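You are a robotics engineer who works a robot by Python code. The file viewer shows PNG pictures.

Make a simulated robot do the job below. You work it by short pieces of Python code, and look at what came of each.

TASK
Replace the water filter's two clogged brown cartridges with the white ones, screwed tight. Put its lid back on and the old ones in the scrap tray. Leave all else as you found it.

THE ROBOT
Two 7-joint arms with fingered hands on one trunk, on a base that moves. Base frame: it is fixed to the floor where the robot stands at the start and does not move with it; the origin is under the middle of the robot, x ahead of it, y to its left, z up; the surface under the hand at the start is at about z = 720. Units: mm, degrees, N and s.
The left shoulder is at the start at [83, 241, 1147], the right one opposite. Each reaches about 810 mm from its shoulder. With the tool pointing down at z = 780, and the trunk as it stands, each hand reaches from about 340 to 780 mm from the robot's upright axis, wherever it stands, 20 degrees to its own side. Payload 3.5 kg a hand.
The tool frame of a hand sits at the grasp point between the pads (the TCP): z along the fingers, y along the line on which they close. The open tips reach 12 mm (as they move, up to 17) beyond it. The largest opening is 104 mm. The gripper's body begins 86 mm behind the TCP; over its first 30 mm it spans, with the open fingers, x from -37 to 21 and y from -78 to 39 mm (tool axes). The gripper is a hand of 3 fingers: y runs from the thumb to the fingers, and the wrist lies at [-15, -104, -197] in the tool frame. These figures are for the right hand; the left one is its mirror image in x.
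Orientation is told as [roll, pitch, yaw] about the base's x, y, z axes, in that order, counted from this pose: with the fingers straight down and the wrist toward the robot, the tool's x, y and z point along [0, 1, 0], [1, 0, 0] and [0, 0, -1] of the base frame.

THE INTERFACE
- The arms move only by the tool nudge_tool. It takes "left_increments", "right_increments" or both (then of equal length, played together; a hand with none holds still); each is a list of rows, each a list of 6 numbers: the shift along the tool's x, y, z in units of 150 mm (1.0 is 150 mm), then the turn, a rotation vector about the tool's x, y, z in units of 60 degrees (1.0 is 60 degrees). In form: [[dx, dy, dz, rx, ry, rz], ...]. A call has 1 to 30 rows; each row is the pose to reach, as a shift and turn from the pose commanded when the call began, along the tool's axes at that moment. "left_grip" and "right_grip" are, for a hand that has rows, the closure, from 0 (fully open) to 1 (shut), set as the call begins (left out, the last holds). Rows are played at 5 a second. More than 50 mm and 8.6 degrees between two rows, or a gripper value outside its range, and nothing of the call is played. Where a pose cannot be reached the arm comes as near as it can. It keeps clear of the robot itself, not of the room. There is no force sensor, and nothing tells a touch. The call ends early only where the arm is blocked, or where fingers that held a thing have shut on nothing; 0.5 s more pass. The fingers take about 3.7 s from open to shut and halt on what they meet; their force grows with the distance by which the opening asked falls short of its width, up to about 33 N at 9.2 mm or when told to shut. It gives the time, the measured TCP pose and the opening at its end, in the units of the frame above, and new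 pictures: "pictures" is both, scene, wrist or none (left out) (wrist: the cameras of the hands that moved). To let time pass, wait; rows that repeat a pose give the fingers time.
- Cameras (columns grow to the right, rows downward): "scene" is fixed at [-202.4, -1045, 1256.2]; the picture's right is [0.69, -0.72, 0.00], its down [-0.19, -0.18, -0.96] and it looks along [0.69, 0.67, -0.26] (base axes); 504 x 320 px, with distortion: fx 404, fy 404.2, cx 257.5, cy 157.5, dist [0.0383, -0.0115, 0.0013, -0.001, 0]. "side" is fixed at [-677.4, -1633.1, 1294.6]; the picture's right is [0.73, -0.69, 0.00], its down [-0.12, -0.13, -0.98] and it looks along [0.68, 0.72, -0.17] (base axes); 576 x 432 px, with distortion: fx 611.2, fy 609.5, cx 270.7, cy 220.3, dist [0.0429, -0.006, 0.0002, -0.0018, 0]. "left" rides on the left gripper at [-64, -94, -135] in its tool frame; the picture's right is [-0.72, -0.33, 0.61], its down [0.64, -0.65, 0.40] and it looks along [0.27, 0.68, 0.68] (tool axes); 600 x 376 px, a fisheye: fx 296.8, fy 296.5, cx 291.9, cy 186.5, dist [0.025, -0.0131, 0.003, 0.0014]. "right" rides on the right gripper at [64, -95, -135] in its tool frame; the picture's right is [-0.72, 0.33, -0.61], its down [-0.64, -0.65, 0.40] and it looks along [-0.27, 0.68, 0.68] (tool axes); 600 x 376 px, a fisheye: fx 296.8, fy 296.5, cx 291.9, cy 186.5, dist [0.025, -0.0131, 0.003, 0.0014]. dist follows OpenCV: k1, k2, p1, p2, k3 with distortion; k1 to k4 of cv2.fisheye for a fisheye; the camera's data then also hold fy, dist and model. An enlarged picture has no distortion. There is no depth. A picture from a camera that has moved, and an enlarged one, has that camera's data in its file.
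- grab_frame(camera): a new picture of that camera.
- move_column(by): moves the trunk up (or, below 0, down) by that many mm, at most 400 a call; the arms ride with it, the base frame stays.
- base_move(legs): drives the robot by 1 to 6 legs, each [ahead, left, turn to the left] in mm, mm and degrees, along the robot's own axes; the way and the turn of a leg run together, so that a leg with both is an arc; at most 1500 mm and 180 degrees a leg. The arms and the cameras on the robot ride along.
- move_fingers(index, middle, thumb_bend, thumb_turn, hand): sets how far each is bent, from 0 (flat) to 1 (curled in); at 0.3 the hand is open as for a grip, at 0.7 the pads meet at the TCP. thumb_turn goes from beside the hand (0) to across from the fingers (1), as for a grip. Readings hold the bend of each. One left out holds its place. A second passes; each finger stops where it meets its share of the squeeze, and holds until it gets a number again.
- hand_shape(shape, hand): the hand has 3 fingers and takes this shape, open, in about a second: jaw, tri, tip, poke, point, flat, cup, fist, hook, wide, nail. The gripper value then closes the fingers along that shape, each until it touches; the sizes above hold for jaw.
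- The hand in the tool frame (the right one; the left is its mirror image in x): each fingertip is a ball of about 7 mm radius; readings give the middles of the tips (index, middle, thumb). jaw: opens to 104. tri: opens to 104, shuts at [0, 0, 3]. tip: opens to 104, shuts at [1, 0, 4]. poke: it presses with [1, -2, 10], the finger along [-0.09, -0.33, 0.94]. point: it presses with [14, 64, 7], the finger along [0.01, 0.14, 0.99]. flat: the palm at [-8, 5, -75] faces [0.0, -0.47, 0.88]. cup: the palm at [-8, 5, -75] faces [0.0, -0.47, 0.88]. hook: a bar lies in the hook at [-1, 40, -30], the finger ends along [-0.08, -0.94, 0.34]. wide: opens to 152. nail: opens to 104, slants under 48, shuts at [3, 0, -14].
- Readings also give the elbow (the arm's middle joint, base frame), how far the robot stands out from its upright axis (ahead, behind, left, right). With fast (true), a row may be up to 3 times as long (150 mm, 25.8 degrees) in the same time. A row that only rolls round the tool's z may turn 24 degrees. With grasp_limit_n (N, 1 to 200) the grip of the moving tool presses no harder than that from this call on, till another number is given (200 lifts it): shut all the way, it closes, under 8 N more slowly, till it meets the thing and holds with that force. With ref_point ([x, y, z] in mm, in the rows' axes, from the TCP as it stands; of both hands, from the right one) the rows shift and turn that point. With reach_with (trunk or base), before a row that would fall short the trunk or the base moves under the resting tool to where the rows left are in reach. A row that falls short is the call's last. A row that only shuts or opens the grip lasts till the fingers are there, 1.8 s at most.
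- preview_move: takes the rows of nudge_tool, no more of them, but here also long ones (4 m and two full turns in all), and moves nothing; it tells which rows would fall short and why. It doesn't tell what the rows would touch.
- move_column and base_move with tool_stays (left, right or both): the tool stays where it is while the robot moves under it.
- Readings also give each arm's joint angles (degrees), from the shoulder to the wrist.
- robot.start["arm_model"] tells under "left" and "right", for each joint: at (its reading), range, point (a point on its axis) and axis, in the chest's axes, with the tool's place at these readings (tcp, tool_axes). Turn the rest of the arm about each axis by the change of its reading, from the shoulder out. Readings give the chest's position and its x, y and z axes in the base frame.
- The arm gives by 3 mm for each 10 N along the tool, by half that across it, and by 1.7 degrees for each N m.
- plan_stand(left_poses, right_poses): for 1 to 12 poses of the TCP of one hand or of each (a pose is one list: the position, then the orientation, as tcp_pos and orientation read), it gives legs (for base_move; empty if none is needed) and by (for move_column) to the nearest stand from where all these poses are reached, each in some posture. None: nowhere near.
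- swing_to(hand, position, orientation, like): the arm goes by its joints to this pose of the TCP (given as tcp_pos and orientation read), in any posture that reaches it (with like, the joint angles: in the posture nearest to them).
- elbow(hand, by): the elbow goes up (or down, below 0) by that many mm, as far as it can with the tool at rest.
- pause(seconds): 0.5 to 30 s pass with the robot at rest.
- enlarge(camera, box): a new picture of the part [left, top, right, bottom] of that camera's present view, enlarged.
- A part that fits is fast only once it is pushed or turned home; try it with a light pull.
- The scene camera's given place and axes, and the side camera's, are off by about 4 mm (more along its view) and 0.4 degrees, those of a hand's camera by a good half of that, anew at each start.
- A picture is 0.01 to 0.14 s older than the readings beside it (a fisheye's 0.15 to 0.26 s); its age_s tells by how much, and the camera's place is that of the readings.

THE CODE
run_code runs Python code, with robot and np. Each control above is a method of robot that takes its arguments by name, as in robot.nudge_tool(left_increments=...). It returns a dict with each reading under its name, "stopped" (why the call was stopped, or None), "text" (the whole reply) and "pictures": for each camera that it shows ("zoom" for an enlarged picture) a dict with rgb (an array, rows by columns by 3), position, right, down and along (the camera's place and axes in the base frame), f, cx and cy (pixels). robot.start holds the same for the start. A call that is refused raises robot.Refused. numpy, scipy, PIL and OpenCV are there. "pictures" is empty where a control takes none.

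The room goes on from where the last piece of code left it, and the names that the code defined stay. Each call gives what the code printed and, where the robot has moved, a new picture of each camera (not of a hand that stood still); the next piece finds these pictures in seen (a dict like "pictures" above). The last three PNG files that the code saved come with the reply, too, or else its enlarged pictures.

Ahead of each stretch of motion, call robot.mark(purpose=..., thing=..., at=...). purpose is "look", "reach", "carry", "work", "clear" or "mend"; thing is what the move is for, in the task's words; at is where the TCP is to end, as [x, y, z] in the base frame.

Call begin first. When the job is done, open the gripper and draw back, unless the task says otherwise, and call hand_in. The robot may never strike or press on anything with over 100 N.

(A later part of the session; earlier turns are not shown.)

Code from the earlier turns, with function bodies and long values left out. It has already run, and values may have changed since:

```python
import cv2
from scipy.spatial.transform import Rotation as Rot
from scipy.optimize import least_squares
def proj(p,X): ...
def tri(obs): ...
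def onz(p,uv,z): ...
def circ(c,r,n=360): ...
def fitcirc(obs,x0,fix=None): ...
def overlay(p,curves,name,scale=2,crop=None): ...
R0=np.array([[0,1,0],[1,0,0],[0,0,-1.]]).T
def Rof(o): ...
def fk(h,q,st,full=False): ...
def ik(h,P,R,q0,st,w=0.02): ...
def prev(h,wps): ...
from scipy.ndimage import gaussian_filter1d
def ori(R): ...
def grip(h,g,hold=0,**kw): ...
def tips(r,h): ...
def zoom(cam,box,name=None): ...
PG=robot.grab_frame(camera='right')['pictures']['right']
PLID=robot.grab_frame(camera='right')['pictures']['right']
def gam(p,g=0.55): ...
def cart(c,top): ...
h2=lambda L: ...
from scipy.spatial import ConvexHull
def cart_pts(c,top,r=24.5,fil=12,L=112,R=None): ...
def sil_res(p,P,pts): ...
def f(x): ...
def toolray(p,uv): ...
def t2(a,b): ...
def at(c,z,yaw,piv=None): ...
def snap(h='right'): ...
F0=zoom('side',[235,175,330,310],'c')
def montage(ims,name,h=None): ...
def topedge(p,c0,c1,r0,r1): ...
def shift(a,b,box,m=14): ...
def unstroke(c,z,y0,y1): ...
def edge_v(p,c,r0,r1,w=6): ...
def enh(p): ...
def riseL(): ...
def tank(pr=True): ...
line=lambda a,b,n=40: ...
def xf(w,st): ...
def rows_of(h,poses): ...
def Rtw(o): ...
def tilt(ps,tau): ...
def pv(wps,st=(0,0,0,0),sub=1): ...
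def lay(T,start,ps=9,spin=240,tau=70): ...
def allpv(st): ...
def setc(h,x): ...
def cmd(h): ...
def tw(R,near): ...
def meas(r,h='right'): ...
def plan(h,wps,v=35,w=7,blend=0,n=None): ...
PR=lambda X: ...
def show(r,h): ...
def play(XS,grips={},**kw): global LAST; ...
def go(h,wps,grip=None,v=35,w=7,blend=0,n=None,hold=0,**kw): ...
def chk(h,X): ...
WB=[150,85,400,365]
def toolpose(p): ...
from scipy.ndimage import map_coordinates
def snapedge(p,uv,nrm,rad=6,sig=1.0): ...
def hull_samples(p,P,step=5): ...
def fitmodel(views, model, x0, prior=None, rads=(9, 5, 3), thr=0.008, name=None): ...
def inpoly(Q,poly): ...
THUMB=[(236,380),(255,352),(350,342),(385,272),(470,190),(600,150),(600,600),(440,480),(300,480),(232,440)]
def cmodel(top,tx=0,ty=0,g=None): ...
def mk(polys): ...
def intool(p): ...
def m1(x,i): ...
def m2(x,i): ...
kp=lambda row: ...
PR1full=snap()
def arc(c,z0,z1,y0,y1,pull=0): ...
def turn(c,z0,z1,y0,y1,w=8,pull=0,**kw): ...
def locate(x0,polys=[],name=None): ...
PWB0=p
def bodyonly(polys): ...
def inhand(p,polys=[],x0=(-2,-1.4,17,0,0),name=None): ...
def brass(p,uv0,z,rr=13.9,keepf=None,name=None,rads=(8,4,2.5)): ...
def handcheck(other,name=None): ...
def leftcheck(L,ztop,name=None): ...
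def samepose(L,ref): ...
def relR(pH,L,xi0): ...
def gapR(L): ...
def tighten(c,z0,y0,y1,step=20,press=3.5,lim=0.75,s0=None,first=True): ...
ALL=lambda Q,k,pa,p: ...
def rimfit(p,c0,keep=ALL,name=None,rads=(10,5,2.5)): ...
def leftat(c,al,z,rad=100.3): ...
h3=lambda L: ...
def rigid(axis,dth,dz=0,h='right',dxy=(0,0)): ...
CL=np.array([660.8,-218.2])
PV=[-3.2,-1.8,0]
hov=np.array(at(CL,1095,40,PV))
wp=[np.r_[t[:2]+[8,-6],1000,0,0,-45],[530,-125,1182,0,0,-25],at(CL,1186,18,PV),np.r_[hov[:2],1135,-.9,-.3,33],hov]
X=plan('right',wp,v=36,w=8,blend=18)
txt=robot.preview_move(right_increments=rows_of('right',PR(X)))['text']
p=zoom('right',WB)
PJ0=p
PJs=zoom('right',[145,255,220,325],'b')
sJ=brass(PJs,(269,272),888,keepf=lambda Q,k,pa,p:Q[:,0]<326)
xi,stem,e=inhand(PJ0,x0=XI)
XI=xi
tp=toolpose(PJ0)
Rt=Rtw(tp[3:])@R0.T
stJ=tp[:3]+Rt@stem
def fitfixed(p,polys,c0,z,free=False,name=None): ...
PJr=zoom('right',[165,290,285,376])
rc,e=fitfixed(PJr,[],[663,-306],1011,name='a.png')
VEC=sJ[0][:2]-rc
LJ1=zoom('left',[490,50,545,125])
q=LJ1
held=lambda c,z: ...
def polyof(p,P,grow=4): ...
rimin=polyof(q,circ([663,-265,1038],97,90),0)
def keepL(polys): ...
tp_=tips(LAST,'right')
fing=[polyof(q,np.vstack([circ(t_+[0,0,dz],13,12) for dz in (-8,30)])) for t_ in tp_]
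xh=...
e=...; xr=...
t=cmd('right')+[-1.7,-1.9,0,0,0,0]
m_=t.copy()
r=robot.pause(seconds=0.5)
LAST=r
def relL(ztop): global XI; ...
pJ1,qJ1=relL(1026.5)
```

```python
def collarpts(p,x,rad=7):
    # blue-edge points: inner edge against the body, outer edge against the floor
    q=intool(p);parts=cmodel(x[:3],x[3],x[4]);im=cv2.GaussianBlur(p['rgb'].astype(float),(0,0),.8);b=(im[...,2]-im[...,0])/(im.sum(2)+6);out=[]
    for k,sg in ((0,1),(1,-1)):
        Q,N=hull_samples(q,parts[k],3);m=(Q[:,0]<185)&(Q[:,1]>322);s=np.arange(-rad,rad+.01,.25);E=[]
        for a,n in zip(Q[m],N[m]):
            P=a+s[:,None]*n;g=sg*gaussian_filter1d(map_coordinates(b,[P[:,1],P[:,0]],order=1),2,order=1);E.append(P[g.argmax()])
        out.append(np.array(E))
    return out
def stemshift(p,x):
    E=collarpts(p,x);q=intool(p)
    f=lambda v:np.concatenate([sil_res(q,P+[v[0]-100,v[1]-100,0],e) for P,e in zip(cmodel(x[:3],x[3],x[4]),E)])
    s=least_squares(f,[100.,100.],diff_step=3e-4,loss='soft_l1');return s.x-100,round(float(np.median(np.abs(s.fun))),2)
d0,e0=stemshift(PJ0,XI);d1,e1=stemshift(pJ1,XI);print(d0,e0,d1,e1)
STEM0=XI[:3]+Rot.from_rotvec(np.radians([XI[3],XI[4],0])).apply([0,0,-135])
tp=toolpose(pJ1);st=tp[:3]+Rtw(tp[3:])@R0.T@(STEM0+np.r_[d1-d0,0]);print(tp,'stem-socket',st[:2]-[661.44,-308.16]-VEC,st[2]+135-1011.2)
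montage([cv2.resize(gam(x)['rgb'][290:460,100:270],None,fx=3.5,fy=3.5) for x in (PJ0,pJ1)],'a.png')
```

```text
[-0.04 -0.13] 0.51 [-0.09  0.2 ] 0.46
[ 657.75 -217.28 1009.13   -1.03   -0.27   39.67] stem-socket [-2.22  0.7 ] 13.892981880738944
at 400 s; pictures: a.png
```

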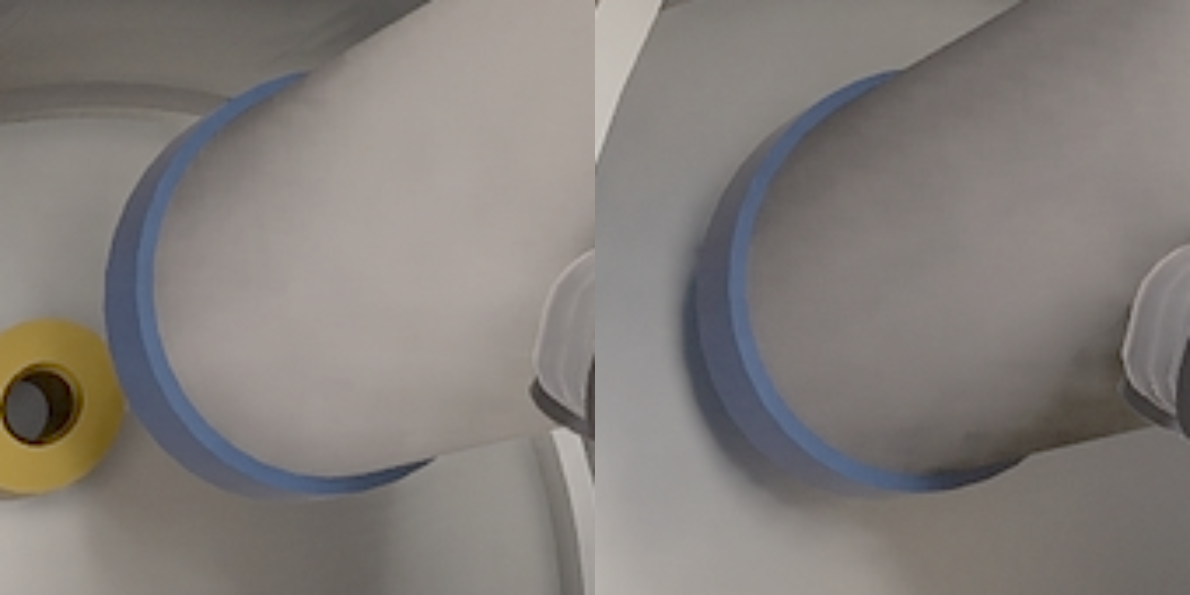

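```python
def relL(ztop):
    p=zoom('right',WB);tp=toolpose(p);d1,e1=stemshift(p,XI);st=tp[:3]+Rtw(tp[3:])@R0.T@(STEM0+np.r_[d1-d0,0])
    pr_=zoom('right',[215,270,400,376]);c,e2=fitfixed(pr_,[polyof(pr_,np.vstack([circ(tp[:3]+Rtw(tp[3:])@[0,-45,zz],16,12) for zz in (5,-50,-90)]))],[661.4,-308.2],1011,True)
    print('inhand shift',d1-d0,e1,'right cart',c,round(e2,2),'| stem-socket',st[:2]-c[:2]-VEC,'height over seated',round(st[2]+135-c[2],2))
    q=zoom('left',[490,50,545,125]);tp_=tips(LAST,'right');fing=[polyof(q,np.vstack([circ(t_+[0,0,dz],14,12) for dz in (-8,40)])) for t_ in tp_]
    xh,e=fitmodel([(q,keepL(fing))],lambda x,i:cmodel(np.r_[x[:2],ztop]),[662,-219],rads=(10,6,3,2),thr=.003,name='c.png')
    xr,e=fitmodel([(q,keepL(fing+[polyof(q,np.vstack(held(xh[:2],ztop)))]))],lambda x,i:cmodel(np.r_[x,1011]),[663.8,-306.4],rads=(8,5,3,2),thr=.003)
    print('left cam top - socket',xh-xr-VEC,xh,xr);return p,q,st[:2]-c[:2]-VEC,xh-xr-VEC
r=go('right',[cmd('right')+[1.5,-0.5,-1,0,0,0]],n=1);r=robot.pause(seconds=0.5);show(r,'right');LAST=r
pJ2,qJ2,a,b=relL(1024)
```

```text
right t 400.9 cmd [ 659.92 -216.99 1009.5    -0.9    -0.3    40.  ] err [-0.62 -0.61 -1.6  -0.11  0.11 -0.1 ] open 34.6 tips [  6.7  25.6 -11.2  27.    1.4 -28.7] q [ 106   59 -118  120 -126   45 -126]
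right t 401.4 cmd [ 659.92 -216.99 1009.5    -0.9    -0.3    40.  ] err [-0.62 -0.71 -1.7  -0.11  0.11 -0.1 ] open 34.6 tips [  6.7  25.6 -11.2  27.    1.4 -28.7] q [ 106   59 -118  120 -126   45 -126]
inhand shift [-0.06  0.35] 0.6 right cart [ 660.98 -306.69 1011.87] 0.25 | stem-socket [-0.36  0.05] height over seated 12.65
left cam top - socket [-0.32 -0.52] [ 661.68 -219.52] [ 663.89 -306.07]
at 401 s; pictures: scene, side, c.png
```

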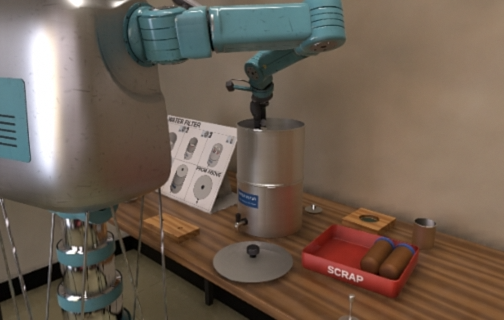

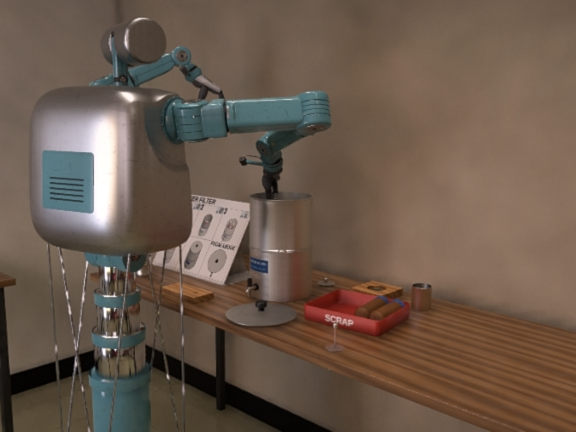

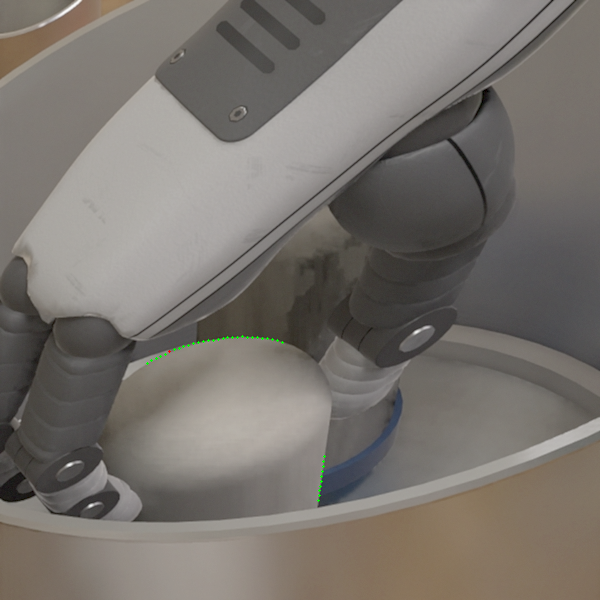

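```python
t=cmd('right')+[0.3,0,0,0,0,0];t[2]=1003.4
r=go('right',[t],v=1.6);r=robot.pause(seconds=0.5);show(r,'right');LAST=r
pJ3,qJ3,a,b=relL(1020.2);tank()
c=cmd('right');AXL=(c[:3]+Rtw(c[3:])@[-3.0,-2.3,0])[:2];print(AXL)
chk('right',plan('right',rigid(AXL,-226,-1.8),w=7))
```

```text
right t 402.5 cmd [ 660.22 -216.99 1003.4    -0.9    -0.3    40.  ] err [-1.82  0.39  1.3  -0.11  0.11 -0.1 ] open 34.6 tips [  6.7  25.6 -11.2  27.    1.4 -28.7] q [ 105   59 -118  120 -126   45 -126]
right t 403.0 cmd [ 660.22 -216.99 1003.4    -0.9    -0.3    40.  ] err [-1.82  0.39  1.3  -0.19  0.04 -0.1 ] open 34.6 tips [  6.7  25.6 -11.2  27.    1.4 -28.7] q [ 105   59 -118  120 -126   45 -126]
inhand shift [-0.05 -0.13] 0.67 right cart [ 660.63 -306.75 1011.45] 0.25 | stem-socket [0.33 0.05] height over seated 9.06
left cam top - socket [-0.13 -0.21] [ 662.19 -219.55] [ 664.21 -306.41]
tank px(~mm) rimR,rimL,label,tap [-0.29  0.08] [-0.25  0.05] [-8.89 -1.93] [-8.71 -2.93]
[ 660.39 -220.77]
30 every row is in reach
at 403 s; pictures: scene, right, side, c.png
```

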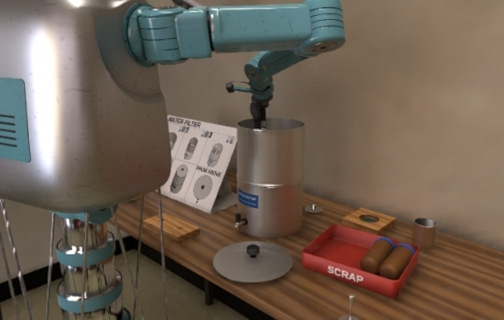

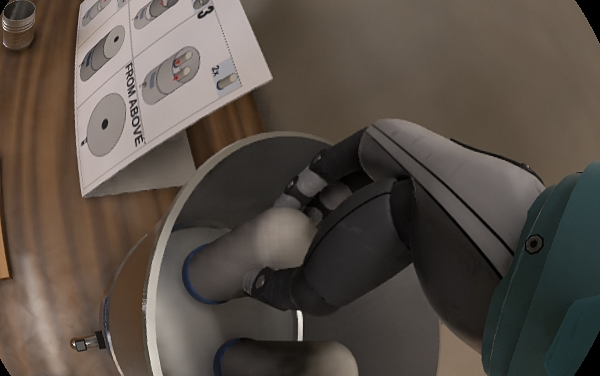

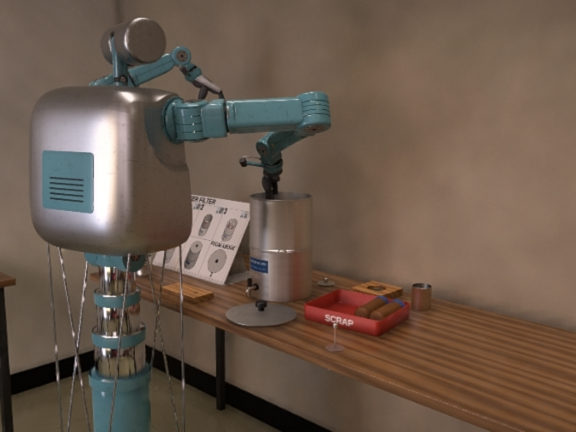

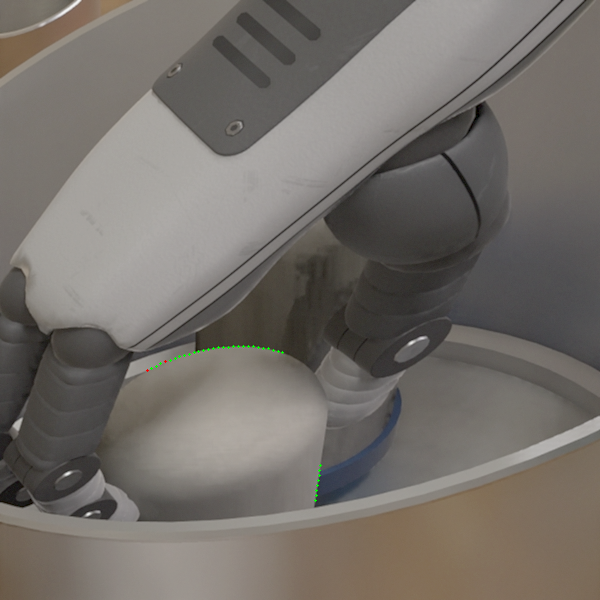

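```python
AXL=np.array([659.9,-220.3])
robot.mark(purpose='work',thing='second white cartridge',at=[float(v) for v in at(AXL,993,-140)[:3]])
r=go('right',rigid(AXL,-226,-1.6),w=7.8)
r=robot.pause(seconds=0.5);show(r,'right');LAST=r;tank()
p=zoom('right',WB);xi,stem,e=inhand(p,x0=XI,name='a.png');tp=toolpose(p);print(xi,e,tp,tp[:3]+Rtw(tp[3:])@R0.T@xi[:3])
def leftL(ztop,name=None):
    q=zoom('left',[490,50,545,125]);tp_=tips(LAST,'right');fing=[polyof(q,np.vstack([circ(t_+[0,0,dz],15,12) for dz in (-8,60)])) for t_ in tp_]
    xh,e=fitmodel([(q,keepL(fing))],lambda x,i:cmodel(np.r_[x[0],-219.4,x[1]]),[662,ztop],rads=(10,6,3,2),thr=.003,name=name)
    rim,e=fitmodel([(q,lambda Q,k,pa,p:Q[:,1]>300)],lambda x,i:[circ([x[0],x[1],1038],99.2,180)],[663,-265.3],rads=(6,3,2))
    print('left cam x,z',xh,'rim',rim,'z corr',round(xh[1]+(rim[1]+265.3)*1.29,2));return q
q=leftL(1018.3,'c.png')
```

```text
right t 409.4 cmd [ 657.3  -222.37 1001.8     0.84   -0.44 -186.  ] err [ 0.4  -0.63 -1.   -0.28  0.08  0.1 ] open 32.9 tips [  6.2  23.7 -10.1  25.5  -1.  -29. ] q [  96   30 -111   63  -50   95   50]
right t 409.9 cmd [ 657.3  -222.37 1001.8     0.84   -0.44 -186.  ] err [ 0.4  -0.63 -1.   -0.18  0.07  0.1 ] open 32.9 tips [  6.2  23.7 -10.1  25.5  -1.  -29. ] q [  96   30 -111   63  -50   95   50]
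tank px(~mm) rimR,rimL,label,tap [-1.16  0.26] [-1.93  0.04] [-8.67 -1.35] [-8.8  -2.15]
[-3.64 -3.84 15.88  0.79 -0.24] 0.23 [ 655.26 -225.3  1003.59    0.71   -0.21 -186.05] [ 659.23 -222.07 1019.52]
left cam x,z [ 660.05 1018.05] rim [ 662.27 -265.89] z corr 1017.29
at 410 s; pictures: scene, right, side, a.png, c.png
```

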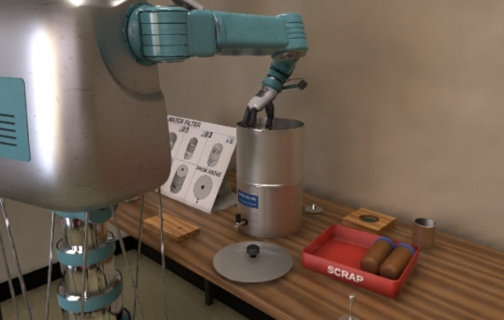

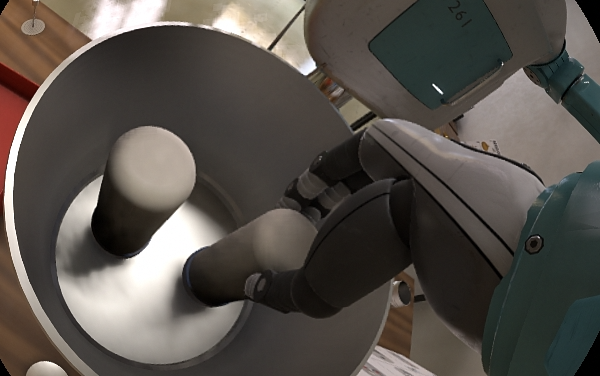

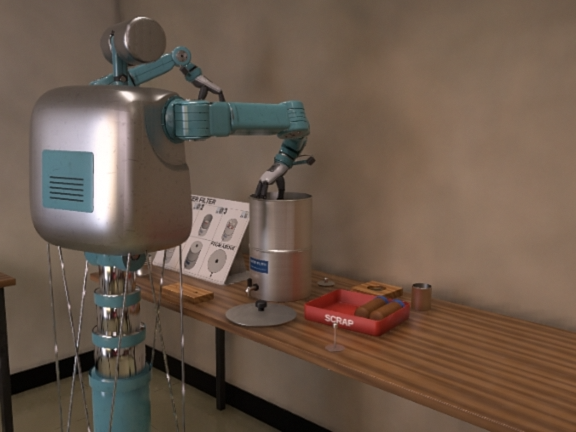

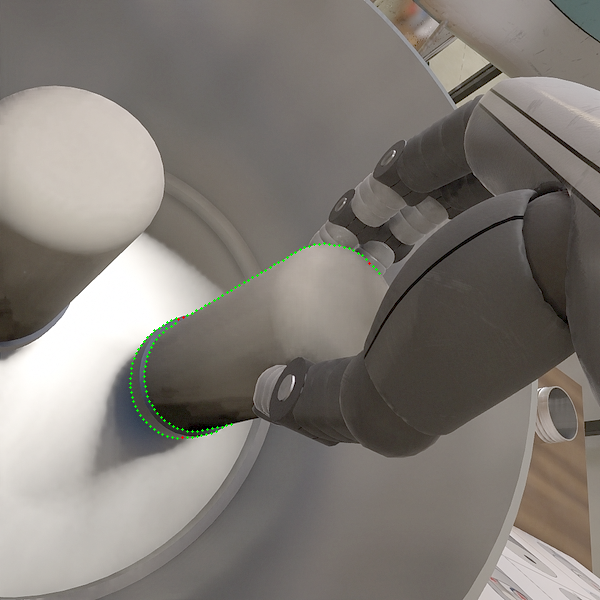

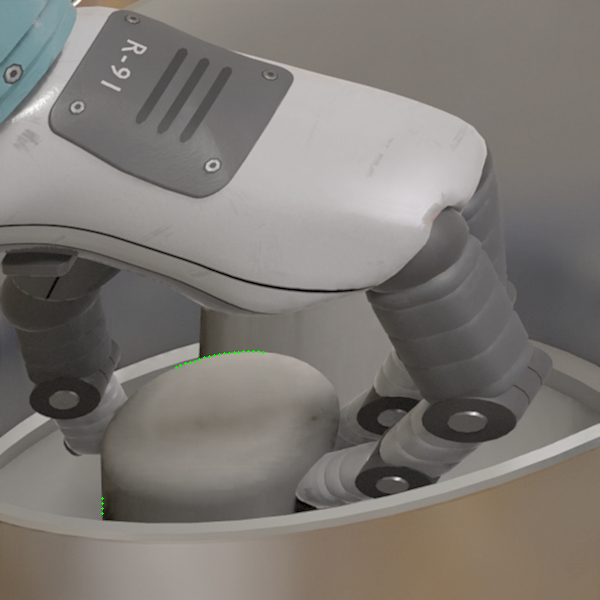

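```python
def both(ztop):
    p=zoom('right',WB);a,e=fitfixed(p,[THUMB],toolpose(p)[:2]+[2.3,1.5],ztop,True,name='a.png')
    p2=zoom('right',[80,115,210,270]);b,e2=fitfixed(p2,[],a[:2]-VEC,1011,True,name='b.png')
    print('left',a,round(e,2),'right',b,round(e2,2),'over seated',round(a[2]-b[2],2),'tool',toolpose(p)[:3]);return a[2]-b[2]
CL=np.array([659.9,-220.0]);z=1002.0;s0=tank(False)['s']
r=grip('right',0.455);h0=both(1018.5)
assert 5<h0<8.6
for k in (2,3,4):
    r=turn(CL,cmd('right')[2],z,-186,40,w=8.2)
    r=grip('right',1.0)
    r=turn(CL,z,z-2.1,40,-186,w=7.8);z-=1.88
    r=grip('right',0.455);h=both(z+16.3);F=tank();leftL(z+16.3)
    if np.abs(F['s']-s0).max()>2.5 or not 0.6<h0-h<3.4:break
    h0=h
print(k,z)
```

```text
right t 411.1 cmd [ 657.3  -222.37 1001.8     0.84   -0.44 -186.  ] err [-0.1   0.37 -1.9  -0.15  0.27  0.2 ] open 58.2 tips [  5.8  35.5  -9.7  35.6  -1.1 -37.7] q [  96   30 -111   63  -50   95   50]
left [ 660.3 -221.5 1018.3] 0.24 right [ 663.52 -308.65 1011.49] 0.25 over seated 6.81 tool [ 656.1  -224.19 1001.84]
right t 417.3 cmd [ 659.73 -217.93 1002.      0.      0.     40.  ] err [-0.93 -1.07 -0.6  -0.13  0.15 -0.1 ] open 58.5 tips [  5.8  35.5  -9.7  35.6   0.4 -37.4] q [ 109   58 -124  119 -127   41 -123]
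right t 418.9 cmd [ 659.73 -217.93 1002.      0.      0.     40.  ] err [-1.13 -1.27 -1.   -0.13  0.15 -0.2 ] open 34.3 tips [  5.8  26.9 -10.9  24.8  -0.1 -28.8] q [ 109   58 -124  119 -127   41 -123]
right t 425.3 cmd [ 658.53 -221.57  999.9     0.      0.   -186.  ] err [ 0.17  0.97  0.2   0.1  -0.01 -0.1 ] open 33.1 tips [  5.8  25.5 -10.9  24.8  -0.1 -28.8] q [  95   29 -110   62  -51   96   51]
right t 426.6 cmd [ 658.53 -221.57  999.9     0.      0.   -186.  ] err [-0.33  0.27 -0.1   0.1  -0.01  0.  ] open 57.7 tips [  5.6  36.4 -10.9  35.8  -0.5 -36.6] q [  95   29 -110   62  -51   96   51]
left [ 660.87 -221.24 1015.72] 0.24 right [ 663.53 -308.26 1010.67] 0.26 over seated 5.05 tool [ 657.4  -222.34  999.1 ]
tank px(~mm) rimR,rimL,label,tap [-0.88  0.31] [-1.61  0.05] [-8.62 -1.36] [-8.79 -2.17]
left cam x,z [ 660.64 1016.57] rim [ 662.78 -266.12] z corr 1015.51
right t 432.9 cmd [ 659.73 -217.93 1000.12    0.      0.     40.  ] err [ 0.27 -1.67 -0.52 -0.13  0.15  0.1 ] open 57.6 tips [  5.6  36.4 -10.9  35.8   0.2 -35.4] q [ 108   58 -124  119 -128   41 -123]
right t 434.5 cmd [ 659.73 -217.93 1000.12    0.      0.     40.  ] err [ 0.27 -2.17 -0.82 -0.13  0.15 -0.1 ] open 34.2 tips [  7.9  26.6 -11.   26.2  -0.7 -28.4] q [ 108   58 -124  119 -128   41 -123]
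right t 440.9 cmd [ 658.53 -221.57  998.02    0.      0.   -186.  ] err [ 0.17  1.37  0.28 -0.01 -0.1  -0.3 ] open 33.6 tips [  7.7  25.1 -11.   26.2   0.1 -29.3] q [  96   29 -111   62  -50   96   51]
right t 442.1 cmd [ 658.53 -221.57  998.02    0.      0.   -186.  ] err [ 0.57 -1.43 -0.72  0.09 -0.11  0.  ] open 57.5 tips [  6.5  34.6 -11.2  36.4  -0.3 -37.1] q [  96   29 -111   62  -50   96   50]
left [ 660.34 -220.7  1014.01] 0.24 right [ 663.15 -307.77 1010.98] 0.25 over seated 3.03 tool [ 656.54 -222.23  997.95]
tank px(~mm) rimR,rimL,label,tap [-0.73  0.4 ] [-1.51  0.08] [-8.62 -1.35] [-8.74 -2.1 ]
left cam x,z [ 660.52 1015.03] rim [ 662.77 -266.4 ] z corr 1013.61
right t 448.3 cmd [ 659.73 -217.93  998.24    0.      0.     40.  ] err [ 1.17  0.93 -1.94  0.06 -0.08 -0.1 ] open 57.5 tips [  6.5  34.6 -11.2  36.4   0.7 -37.7] q [ 108   58 -124  119 -128   41 -123]
right t 449.8 cmd [ 659.73 -217.93  998.24    0.      0.     40.  ] err [ 0.77  0.93 -2.24  0.08  0.06 -0.  ] open 34.7 tips [  5.1  25.6 -12.2  26.2  -0.1 -28.2] q [ 108   58 -124  119 -128   41 -123]
right t 456.2 cmd [ 658.53 -221.57  996.14    0.      0.   -186.  ] err [ 0.07  0.17 -1.44 -0.3   0.03  0.  ] open 33.5 tips [  5.1  25.6 -10.5  26.   -0.1 -28.2] q [  95   29 -111   61  -50   96   50]
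right t 457.6 cmd [ 658.53 -221.57  996.14    0.      0.   -186.  ] err [ 0.17 -0.33 -1.44 -0.19  0.12  0.1 ] open 57.1 tips [  5.6  34.7 -10.8  34.8   0.1 -37.7] q [  95   29 -111   61  -50   96   50]
left [ 661.89 -222.09 1012.21] 0.25 right [ 664.54 -309.18 1010.87] 0.26 over seated 1.35 tool [ 658.9  -223.57  994.9 ]
tank px(~mm) rimR,rimL,label,tap [-0.59  0.43] [-1.29  0.14] [-8.62 -1.35] [-8.78 -2.07]
left cam x,z [ 660.5  1013.37] rim [ 662.72 -266.56] z corr 1011.74
4 996.36
at 458 s; pictures: scene, right, side, a.png, b.png
```

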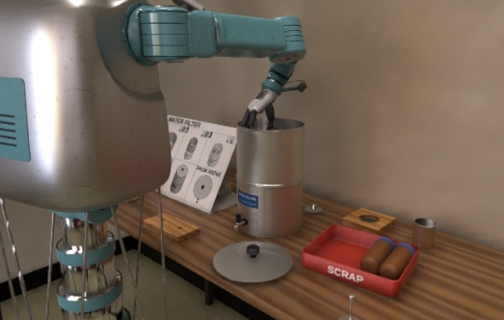

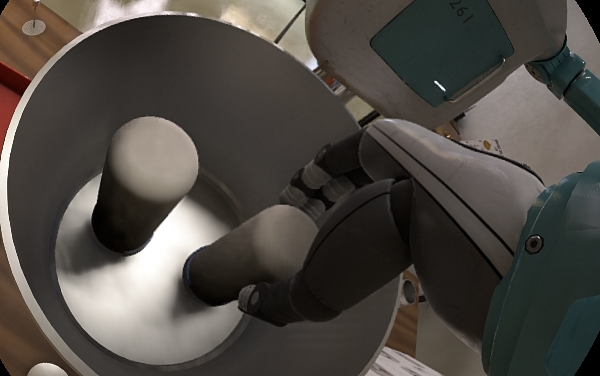

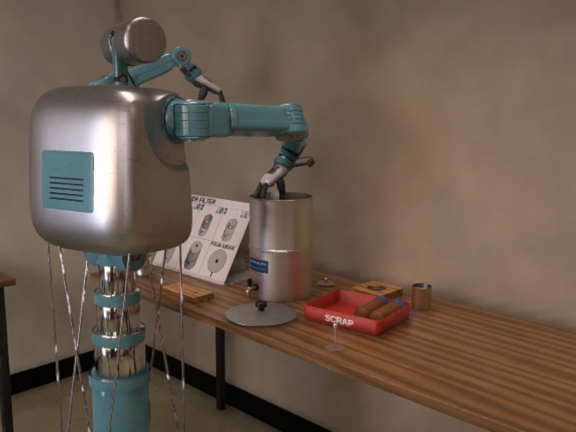

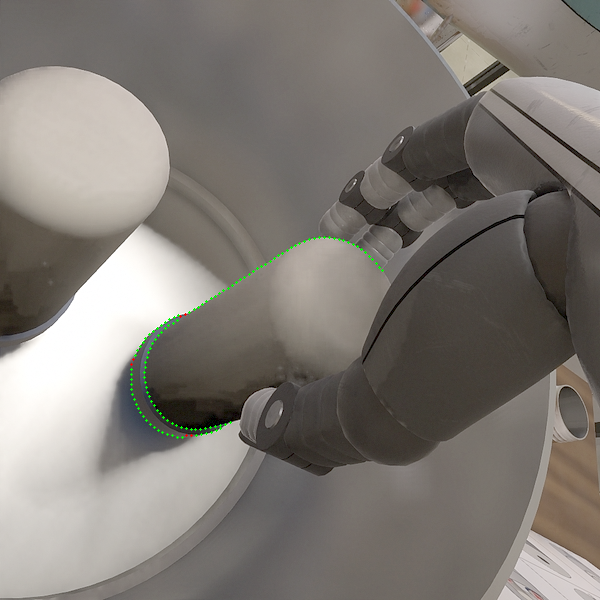

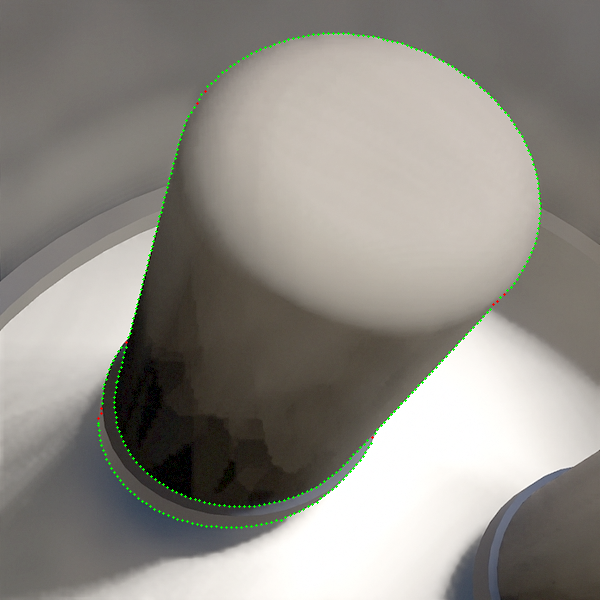

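```python
CL=np.array([660.2,-220.0])
r=turn(CL,cmd('right')[2],z,-186,40,w=8.2)
r=grip('right',1.0);s0=tank()['s']
r=turn(CL,z,z-1.2-7,40,-108,w=7.8);F=tank();y=-108;zz=cmd('right')[2]
assert np.abs(F['s']-s0)[2:].max()<1
s0=F['s']
while y>-178:
    r=go('right',[at(CL,zz,y-7)],n=2);y-=7;zz-=.1
    F=tank();lag=meas(r)[5]-y;print('   lag',round(lag,2))
    if lag>1.35 or np.abs(F['s']-s0)[2:].max()>1.0 or np.abs(F['s']-s0)[:2].max()>3: print('RESISTS at',y);break
montage([F0['rgb'],F['rgb']],'a.png')
```

```text
right t 463.9 cmd [ 660.03 -217.93  996.36    0.      0.     40.  ] err [-0.43 -0.47 -0.26  0.09  0.21  0.1 ] open 57.2 tips [  5.6  34.7 -10.8  34.8   0.1 -37.7] q [ 109   58 -125  119 -128   40 -123]
right t 465.4 cmd [ 660.03 -217.93  996.36    0.      0.     40.  ] err [-0.63 -0.77 -0.56  0.03  0.28 -0.1 ] open 36.5 tips [  7.1  26.2 -11.3  26.3   0.5 -28. ] q [ 109   58 -125  119 -128   40 -123]
tank px(~mm) rimR,rimL,label,tap [-0.83  0.41] [-1.    0.08] [-8.59 -1.35] [-8.78 -2.06]
right t 469.8 cmd [ 661.45 -221.67  988.16    0.      0.   -108.  ] err [0.35 1.07 5.44 0.   0.   0.  ] open 35.3 tips [  7.1  26.2 -11.3  26.3   0.2 -28.6] q [ 100   20 -117   77  -80  104   -2]
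tank px(~mm) rimR,rimL,label,tap [-0.74  0.43] [-1.23  0.25] [-8.6  -1.35] [-8.72 -2.09]
right t 470.7 cmd [ 661.23 -221.81  988.16    0.      0.   -115.  ] err [ 0.57  0.91  5.44  0.01 -0.22  0.2 ] open 35.2 tips [  7.1  26.2 -11.3  26.3   0.2 -28.6] q [  99   20 -116   74  -77  105    2]
tank px(~mm) rimR,rimL,label,tap [-0.69  0.44] [-1.22  0.19] [-8.63 -1.34] [-8.69 -2.09]
   lag 0.2
right t 471.6 cmd [ 661.01 -221.92  988.06    0.      0.   -122.  ] err [-1.11  1.52  4.64  0.03 -0.14  0.1 ] open 35.0 tips [  7.1  26.2 -10.1  25.8   1.1 -29.2] q [  98   20 -115   71  -74  106    6]
tank px(~mm) rimR,rimL,label,tap [-0.69  0.43] [-1.12  0.17] [-8.63 -1.34] [-8.7  -2.08]
   lag 0.1
right t 472.2 cmd [ 660.77 -222.    987.96    0.      0.   -129.  ] err [ 0.23  0.6   5.74 -0.12 -0.16  0.9 ] open 34.9 tips [  7.1  25.  -10.1  25.8  -2.2 -28.8] q [  97   20 -114   68  -72  106   10]
tank px(~mm) rimR,rimL,label,tap [-0.67  0.43] [-0.91  0.14] [-8.63 -1.34] [-8.72 -2.09]
   lag 0.9
right t 472.8 cmd [ 660.52 -222.06  987.86    0.      0.   -136.  ] err [ 0.28  0.36  5.74 -0.14 -0.14  0.7 ] open 34.9 tips [  7.3  25.7 -10.1  25.8  -2.9 -28.9] q [  96   20 -113   66  -69  106   14]
tank px(~mm) rimR,rimL,label,tap [-0.67  0.4 ] [-1.06  0.1 ] [-8.63 -1.33] [-8.8  -2.04]
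   lag 0.7
right t 473.6 cmd [ 660.26 -222.08  987.76    0.      0.   -143.  ] err [-0.66  0.98  5.24 -0.11 -0.34  0.9 ] open 35.0 tips [  7.3  25.7 -10.1  25.8  -1.6 -29.3] q [  96   21 -113   64  -67  106   19]
tank px(~mm) rimR,rimL,label,tap [-0.67  0.41] [-1.17  0.08] [-8.64 -1.33] [-8.77 -2.07]
   lag 0.9
right t 474.5 cmd [ 660.01 -222.07  987.66    0.      0.   -150.  ] err [ 0.29 -1.23  4.94 -0.36  0.01  1.6 ] open 35.1 tips [  6.4  23.7 -10.9  26.5  -5.1 -29.7] q [  95   21 -112   61  -64  106   23]
tank px(~mm) rimR,rimL,label,tap [-0.74  0.39] [-1.48  0.08] [-8.68 -1.33] [-8.8 -2.1]
   lag 1.6
RESISTS at -150
at 475 s; pictures: scene, right, side, a.png
```

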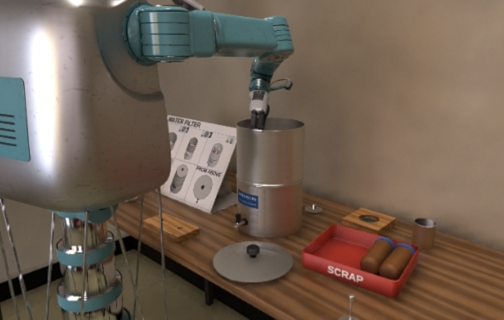

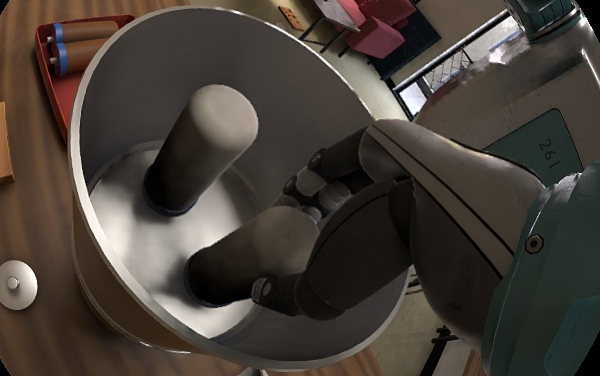

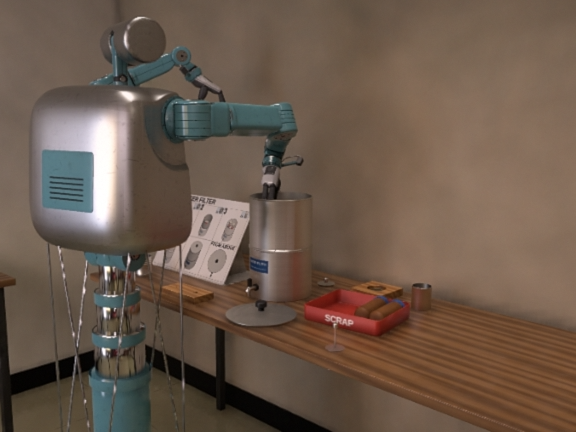

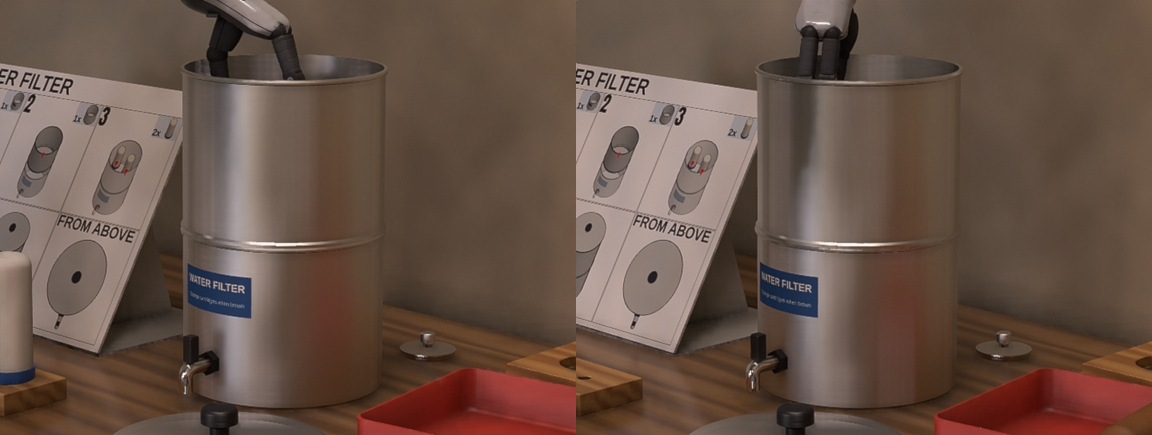

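```python
r=go('right',[at(CL,zz,y-4)],n=2);y-=4
r=robot.pause(seconds=0.5);show(r,'right');LAST=r;F=tank()
```

```text
right t 475.6 cmd [ 659.87 -222.05  987.56    0.      0.   -154.  ] err [ 0.33 -1.45  4.64 -0.49 -0.14  1.8 ] open 34.7 tips [  5.8  23.6 -10.9  26.5  -3.5 -29.7] q [  95   22 -111   61  -63  106   26]
right t 476.1 cmd [ 659.87 -222.05  987.56    0.      0.   -154.  ] err [ 0.03 -1.45  4.54 -0.4  -0.1   1.8 ] open 34.2 tips [  5.8  23.6 -10.9  26.5  -3.1 -29.6] q [  95   22 -111   61  -63  106   26]
tank px(~mm) rimR,rimL,label,tap [-1.53  0.34] [-2.59 -0.04] [-9.51 -1.37] [-9.57 -2.11]
at 476 s; pictures: scene, right, side, 718_zoom.png
```

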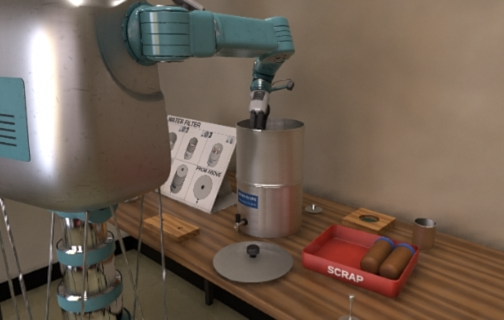

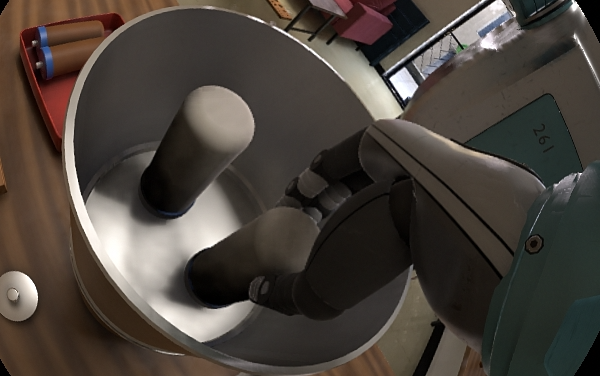

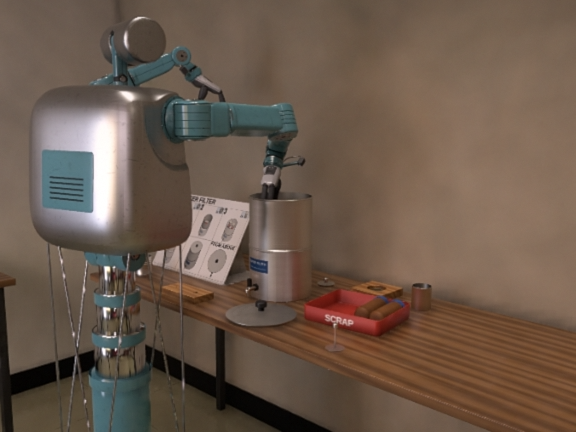

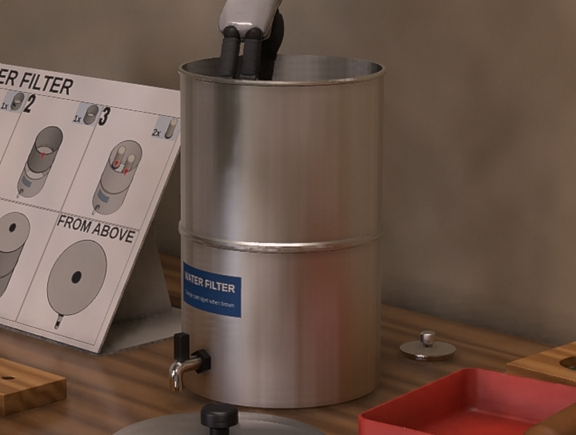

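```python
robot.mark(purpose='clear',thing='second white cartridge',at=[660,-222,1080])
r=go('right',[at(CL,993,y)],n=1,grip=0.455,hold=4)
def both(ztop):
    p=zoom('right',WB);a,e=fitfixed(p,[THUMB],toolpose(p)[:2]+[1,2.5],ztop,True,name='a.png')
    p2=zoom('right',[125,75,275,235]);b,e2=fitfixed(p2,[],a[:2]-VEC,1011,True,name='b.png')
    print('left',a,round(e,2),'right',b,round(e2,2),'over seated',round(a[2]-b[2],2),'tool',toolpose(p)[:3]);return a,b
a,b=both(1011);leftL(1011.5);tank()
KN=tri([(PLID,(283,246)),(PWB0,(346,107)),(PR1full,(8,332))]);print(KN)
K=np.array([460.5,-389.5]);thl=-160
wp=[at(CL,1075,-156),[560,-370,1100,0,0,thl],[480,-405,1000,0,0,thl],at(K,880,thl),at(K,795,thl)]
X=plan('right',wp,v=36,w=8,blend=20);chk('right',np.vstack([X,at(K,759,thl)]))
q=np.array(LAST['right_joint angles'])
for i,x in enumerate(X):
    R=Rtw(x[3:]);q,e=ik('right',x[:3],R,q,LAST);pts=fk('right',q,LAST,True)[2];cam=x[:3]+R@[64,-95,-135];dd=lambda P:round(np.hypot(P[0]-661,P[1]+264))
    print(x[:3].round(),dd(x),'cam',cam[2].round(),dd(cam),'wrist',pts[5][2].round(),dd(pts[5]),'elb',pts[3].round(),dd(pts[3]))
```

```text
right t 477.4 cmd [ 659.87 -222.05  993.      0.      0.   -154.  ] err [-1.17 -0.75  0.9  -0.22  0.    0.1 ] open 56.2 tips [  6.1  36.  -10.6  35.4  -1.5 -36.6] q [  95   22 -111   61  -62  105   27]
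left [ 661.82 -221.25 1011.94] 0.25 right [ 662.77 -308.48 1011.61] 0.25 over seated 0.33 tool [ 659.02 -224.79  993.99]
left cam x,z [ 659.96 1011.45] rim [ 661.44 -266.22] z corr 1010.27
tank px(~mm) rimR,rimL,label,tap [-1.71  0.31] [-2.5  0.1] [-9.88 -1.32] [-9.85 -2.12]
(array([ 463.2, -388.4,  760.7]), [2.7, 4.3, 2.5])
19 every row is in reach
[ 660. -222. 1012.] 42 cam 1147.0 115 wrist 1210.0 133 elb [ 565. -363. 1281.] 138
[ 659. -223. 1047.] 41 cam 1182.0 114 wrist 1244.0 131 elb [ 564. -369. 1299.] 143
[ 653. -233. 1072.] 32 cam 1207.0 105 wrist 1269.0 119 elb [ 562. -386. 1313.] 157
[ 635. -258. 1081.] 26 cam 1216.0 88 wrist 1278.0 89 elb [ 555. -421. 1321.] 189
[ 616. -287. 1086.] 51 cam 1221.0 82 wrist 1283.0 55 elb [ 544. -457. 1325.] 226
[ 596. -316. 1091.] 83 cam 1226.0 90 wrist 1288.0 27 elb [ 529. -491. 1327.] 263
[ 577. -345. 1095.] 117 cam 1230.0 111 wrist 1292.0 31 elb [ 511. -523. 1327.] 299
[ 557. -368. 1091.] 148 cam 1226.0 132 wrist 1288.0 55 elb [ 493. -548. 1321.] 330
[ 535. -381. 1069.] 171 cam 1204.0 145 wrist 1266.0 74 elb [ 481. -564. 1311.] 350
[ 514. -390. 1043.] 194 cam 1178.0 158 wrist 1240.0 93 elb [ 470. -577. 1300.] 366
[ 493. -399. 1016.] 215 cam 1151.0 172 wrist 1213.0 113 elb [ 460. -587. 1290.] 380
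[ 479. -402.  985.] 229 cam 1120.0 181 wrist 1183.0 126 elb [ 458. -589. 1280.] 383
[ 472. -400.  951.] 233 cam 1086.0 181 wrist 1148.0 129 elb [ 466. -582. 1270.] 373
[ 466. -396.  917.] 235 cam 1052.0 180 wrist 1114.0 131 elb [ 476. -571. 1257.] 358
[ 461. -392.  882.] 237 cam 1017.0 179 wrist 1079.0 132 elb [ 486. -559. 1243.] 343
[ 460. -392.  846.] 238 cam 981.0 179 wrist 1044.0 133 elb [ 494. -545. 1226.] 327
[ 460. -392.  811.] 238 cam 946.0 179 wrist 1008.0 133 elb [ 500. -531. 1207.] 312
[ 460. -392.  795.] 238 cam 930.0 179 wrist 992.0 133 elb [ 502. -524. 1198.] 305
at 477 s; pictures: scene, right, side, a.png, b.png
```

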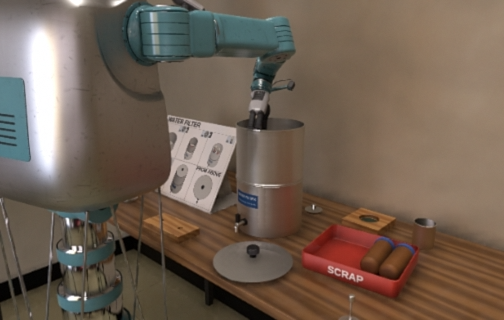

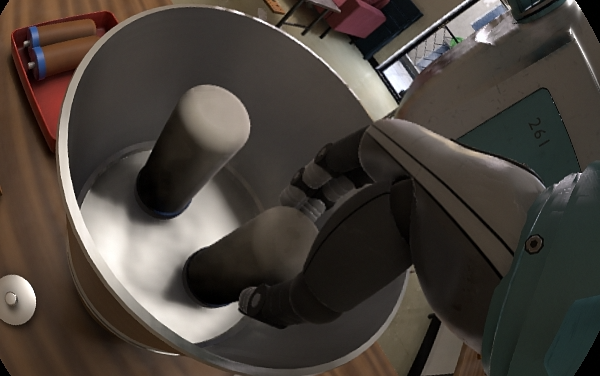

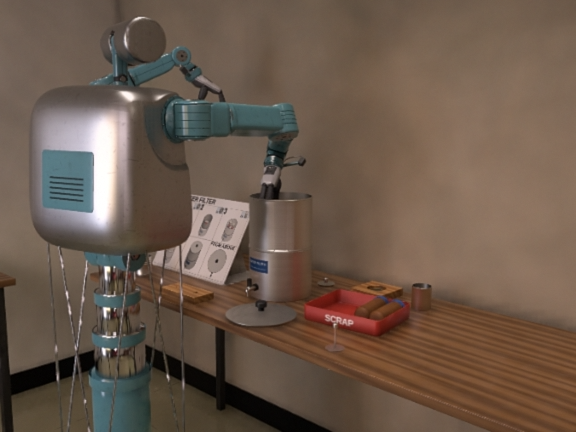

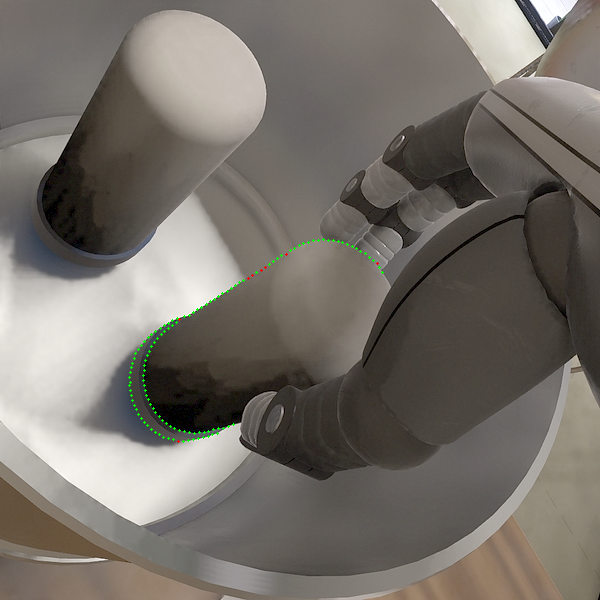

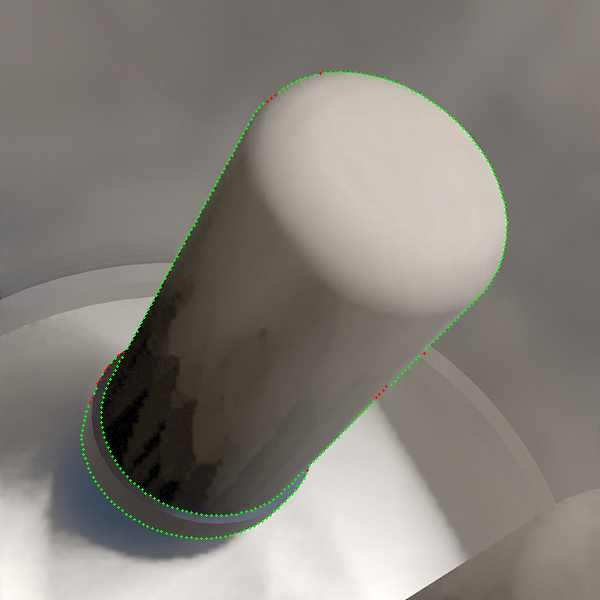

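```python
thl=-230
wp=[at(CL,1075,-162),[590,-370,1105,0,0,-205],[500,-420,1010,0,0,thl],at(K,880,thl),at(K,795,thl)]
X=plan('right',wp,v=36,w=8,blend=20);chk('right',np.vstack([X,at(K,759,thl)]))
q=np.array(LAST['right_joint angles'])
for i,x in enumerate(X):
    R=Rtw(x[3:]);q,e=ik('right',x[:3],R,q,LAST);pts=fk('right',q,LAST,True)[2];cam=x[:3]+R@[64,-95,-135]
    if i%2==0:print(x[[0,1,2,5]].round(),dd(x),'cam',cam[2].round(),dd(cam),'wrist',pts[5][2].round(),dd(pts[5]),'elb',pts[3].round(),dd(pts[3]))
print(pv([w for w in wp]+[at(K,759,thl),at(K,860,thl),[495,-430,1000,0,0,thl],[520,-445,1125,0,0,thl],at([661,-264],1120,thl),at([661,-264],1070,thl)],sub=2))
```

```text
20 every row is in reach
[ 660. -222. 1013. -156.] 42 cam 1148.0 114 wrist 1210.0 132 elb [ 565. -364. 1280.] 139
[ 655. -232. 1073. -164.] 33 cam 1208.0 103 wrist 1270.0 117 elb [ 561. -391. 1311.] 161
[ 631. -283. 1087. -180.] 36 cam 1222.0 105 wrist 1285.0 74 elb [ 542. -466. 1320.] 235
[ 605. -337. 1098. -196.] 92 cam 1233.0 162 wrist 1295.0 100 elb [ 502. -537. 1320.] 316
[ 571. -380. 1085. -210.] 147 cam 1220.0 223 wrist 1282.0 155 elb [ 451. -593. 1304.] 390
[ 526. -406. 1037. -223.] 196 cam 1172.0 275 wrist 1234.0 207 elb [ 392. -631. 1278.] 455
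[ 491. -413.  981. -230.] 226 cam 1116.0 307 wrist 1178.0 237 elb [ 358. -644. 1265.] 486
[ 470. -398.  915. -230.] 233 cam 1050.0 306 wrist 1112.0 233 elb [ 381. -636. 1262.] 465
[ 459. -390.  847. -230.] 238 cam 982.0 306 wrist 1044.0 232 elb [ 421. -613. 1247.] 424
[ 458. -390.  795. -230.] 238 cam 930.0 306 wrist 992.0 232 elb [ 446. -591. 1222.] 392
every row is in reach
at 477 s; pictures: scene, side
```

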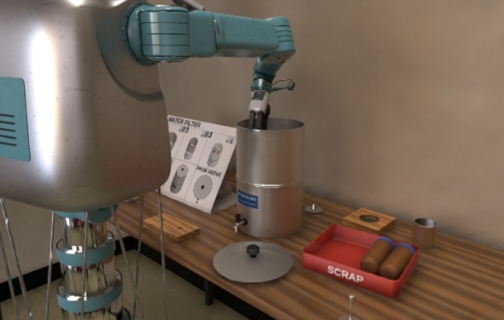

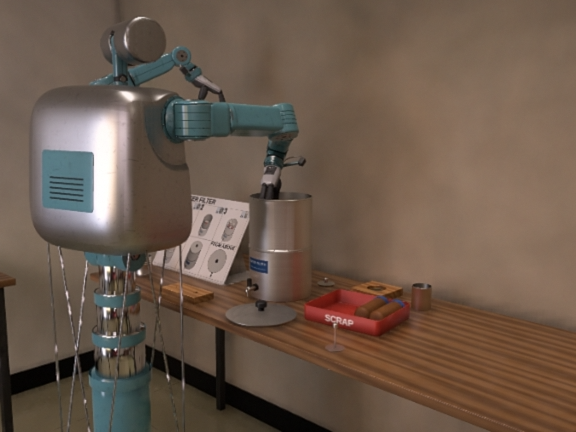

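```python
PRIM=snap();mR=meas(LAST)
robot.mark(purpose='reach',thing='lid',at=[float(v) for v in at(K,759,thl)[:3]])
r=play({'right':X});r=robot.pause(seconds=0.5);show(r,'right');LAST=r
pk=zoom('right',WB)
def knob(c): return [np.vstack([circ([c[0],c[1],c[2]-13],15.5,60),circ([c[0],c[1],c[2]-11.5],16.6,60),circ([c[0],c[1],c[2]-3],16.6,60),circ([c[0],c[1],c[2]],14,60)])]
kk=lambda Q,k,pa,p:~inpoly(Q,THUMB)
xk,e=fitmodel([(pk,kk)],lambda x,i:knob(np.r_[x,763]),K,rads=(12,6,3),name='a.png');tp=toolpose(pk);print(xk,e,tp)
pf=snap();HF=[(225,275),(275,180),(365,120),(600,100),(600,376),(330,376),(230,330)]
xl,e=fitmodel([(pf,lambda Q,k,pa,p:~inpoly(Q,HF))],lambda x,i:[circ(x,102.9,180)],np.r_[xk,728.5],rads=(6,3,2),name='b.png');print('lid rim',xl,e)
print('lid on tank at first',fitmodel([(PG,lambda Q,k,pa,p:~inpoly(Q,HF))],lambda x,i:[circ(x,102.9,180)],[664.4,-263.5,1039.5],rads=(3,2)),toolpose(PG)[:3])
LEND=zoom('left',[452,20,582,130],'c')
```

```text
right t 481.7 cmd [ 458.43 -389.67  795.      0.      0.   -230.  ] err [-0.03  0.57  0.3  -0.06  0.08  0.1 ] open 56.2 tips [  6.1  36.  -10.6  35.4   0.  -37.4] q [  72   72 -124  102  -58   40   65]
right t 482.3 cmd [ 458.43 -389.67  795.      0.      0.   -230.  ] err [-1.03 -0.43  1.7  -0.06  0.08  0.1 ] open 56.2 tips [  6.1  36.  -10.6  35.4   0.  -37.4] q [  72   72 -124  103  -58   40   65]
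[ 464.48 -392.65] 1.1247028558363183 [ 455.65 -389.9   796.34    0.06    0.06 -230.  ]
lid rim [ 462.75 -389.85  732.19] 0.40947373485444416
lid on tank at first (array([ 663.29, -263.68, 1041.71]), 0.04922757022241342) [ 664.19 -260.81 1072.28]
at 482 s; pictures: scene, right, side, a.png, b.png, c.png
```

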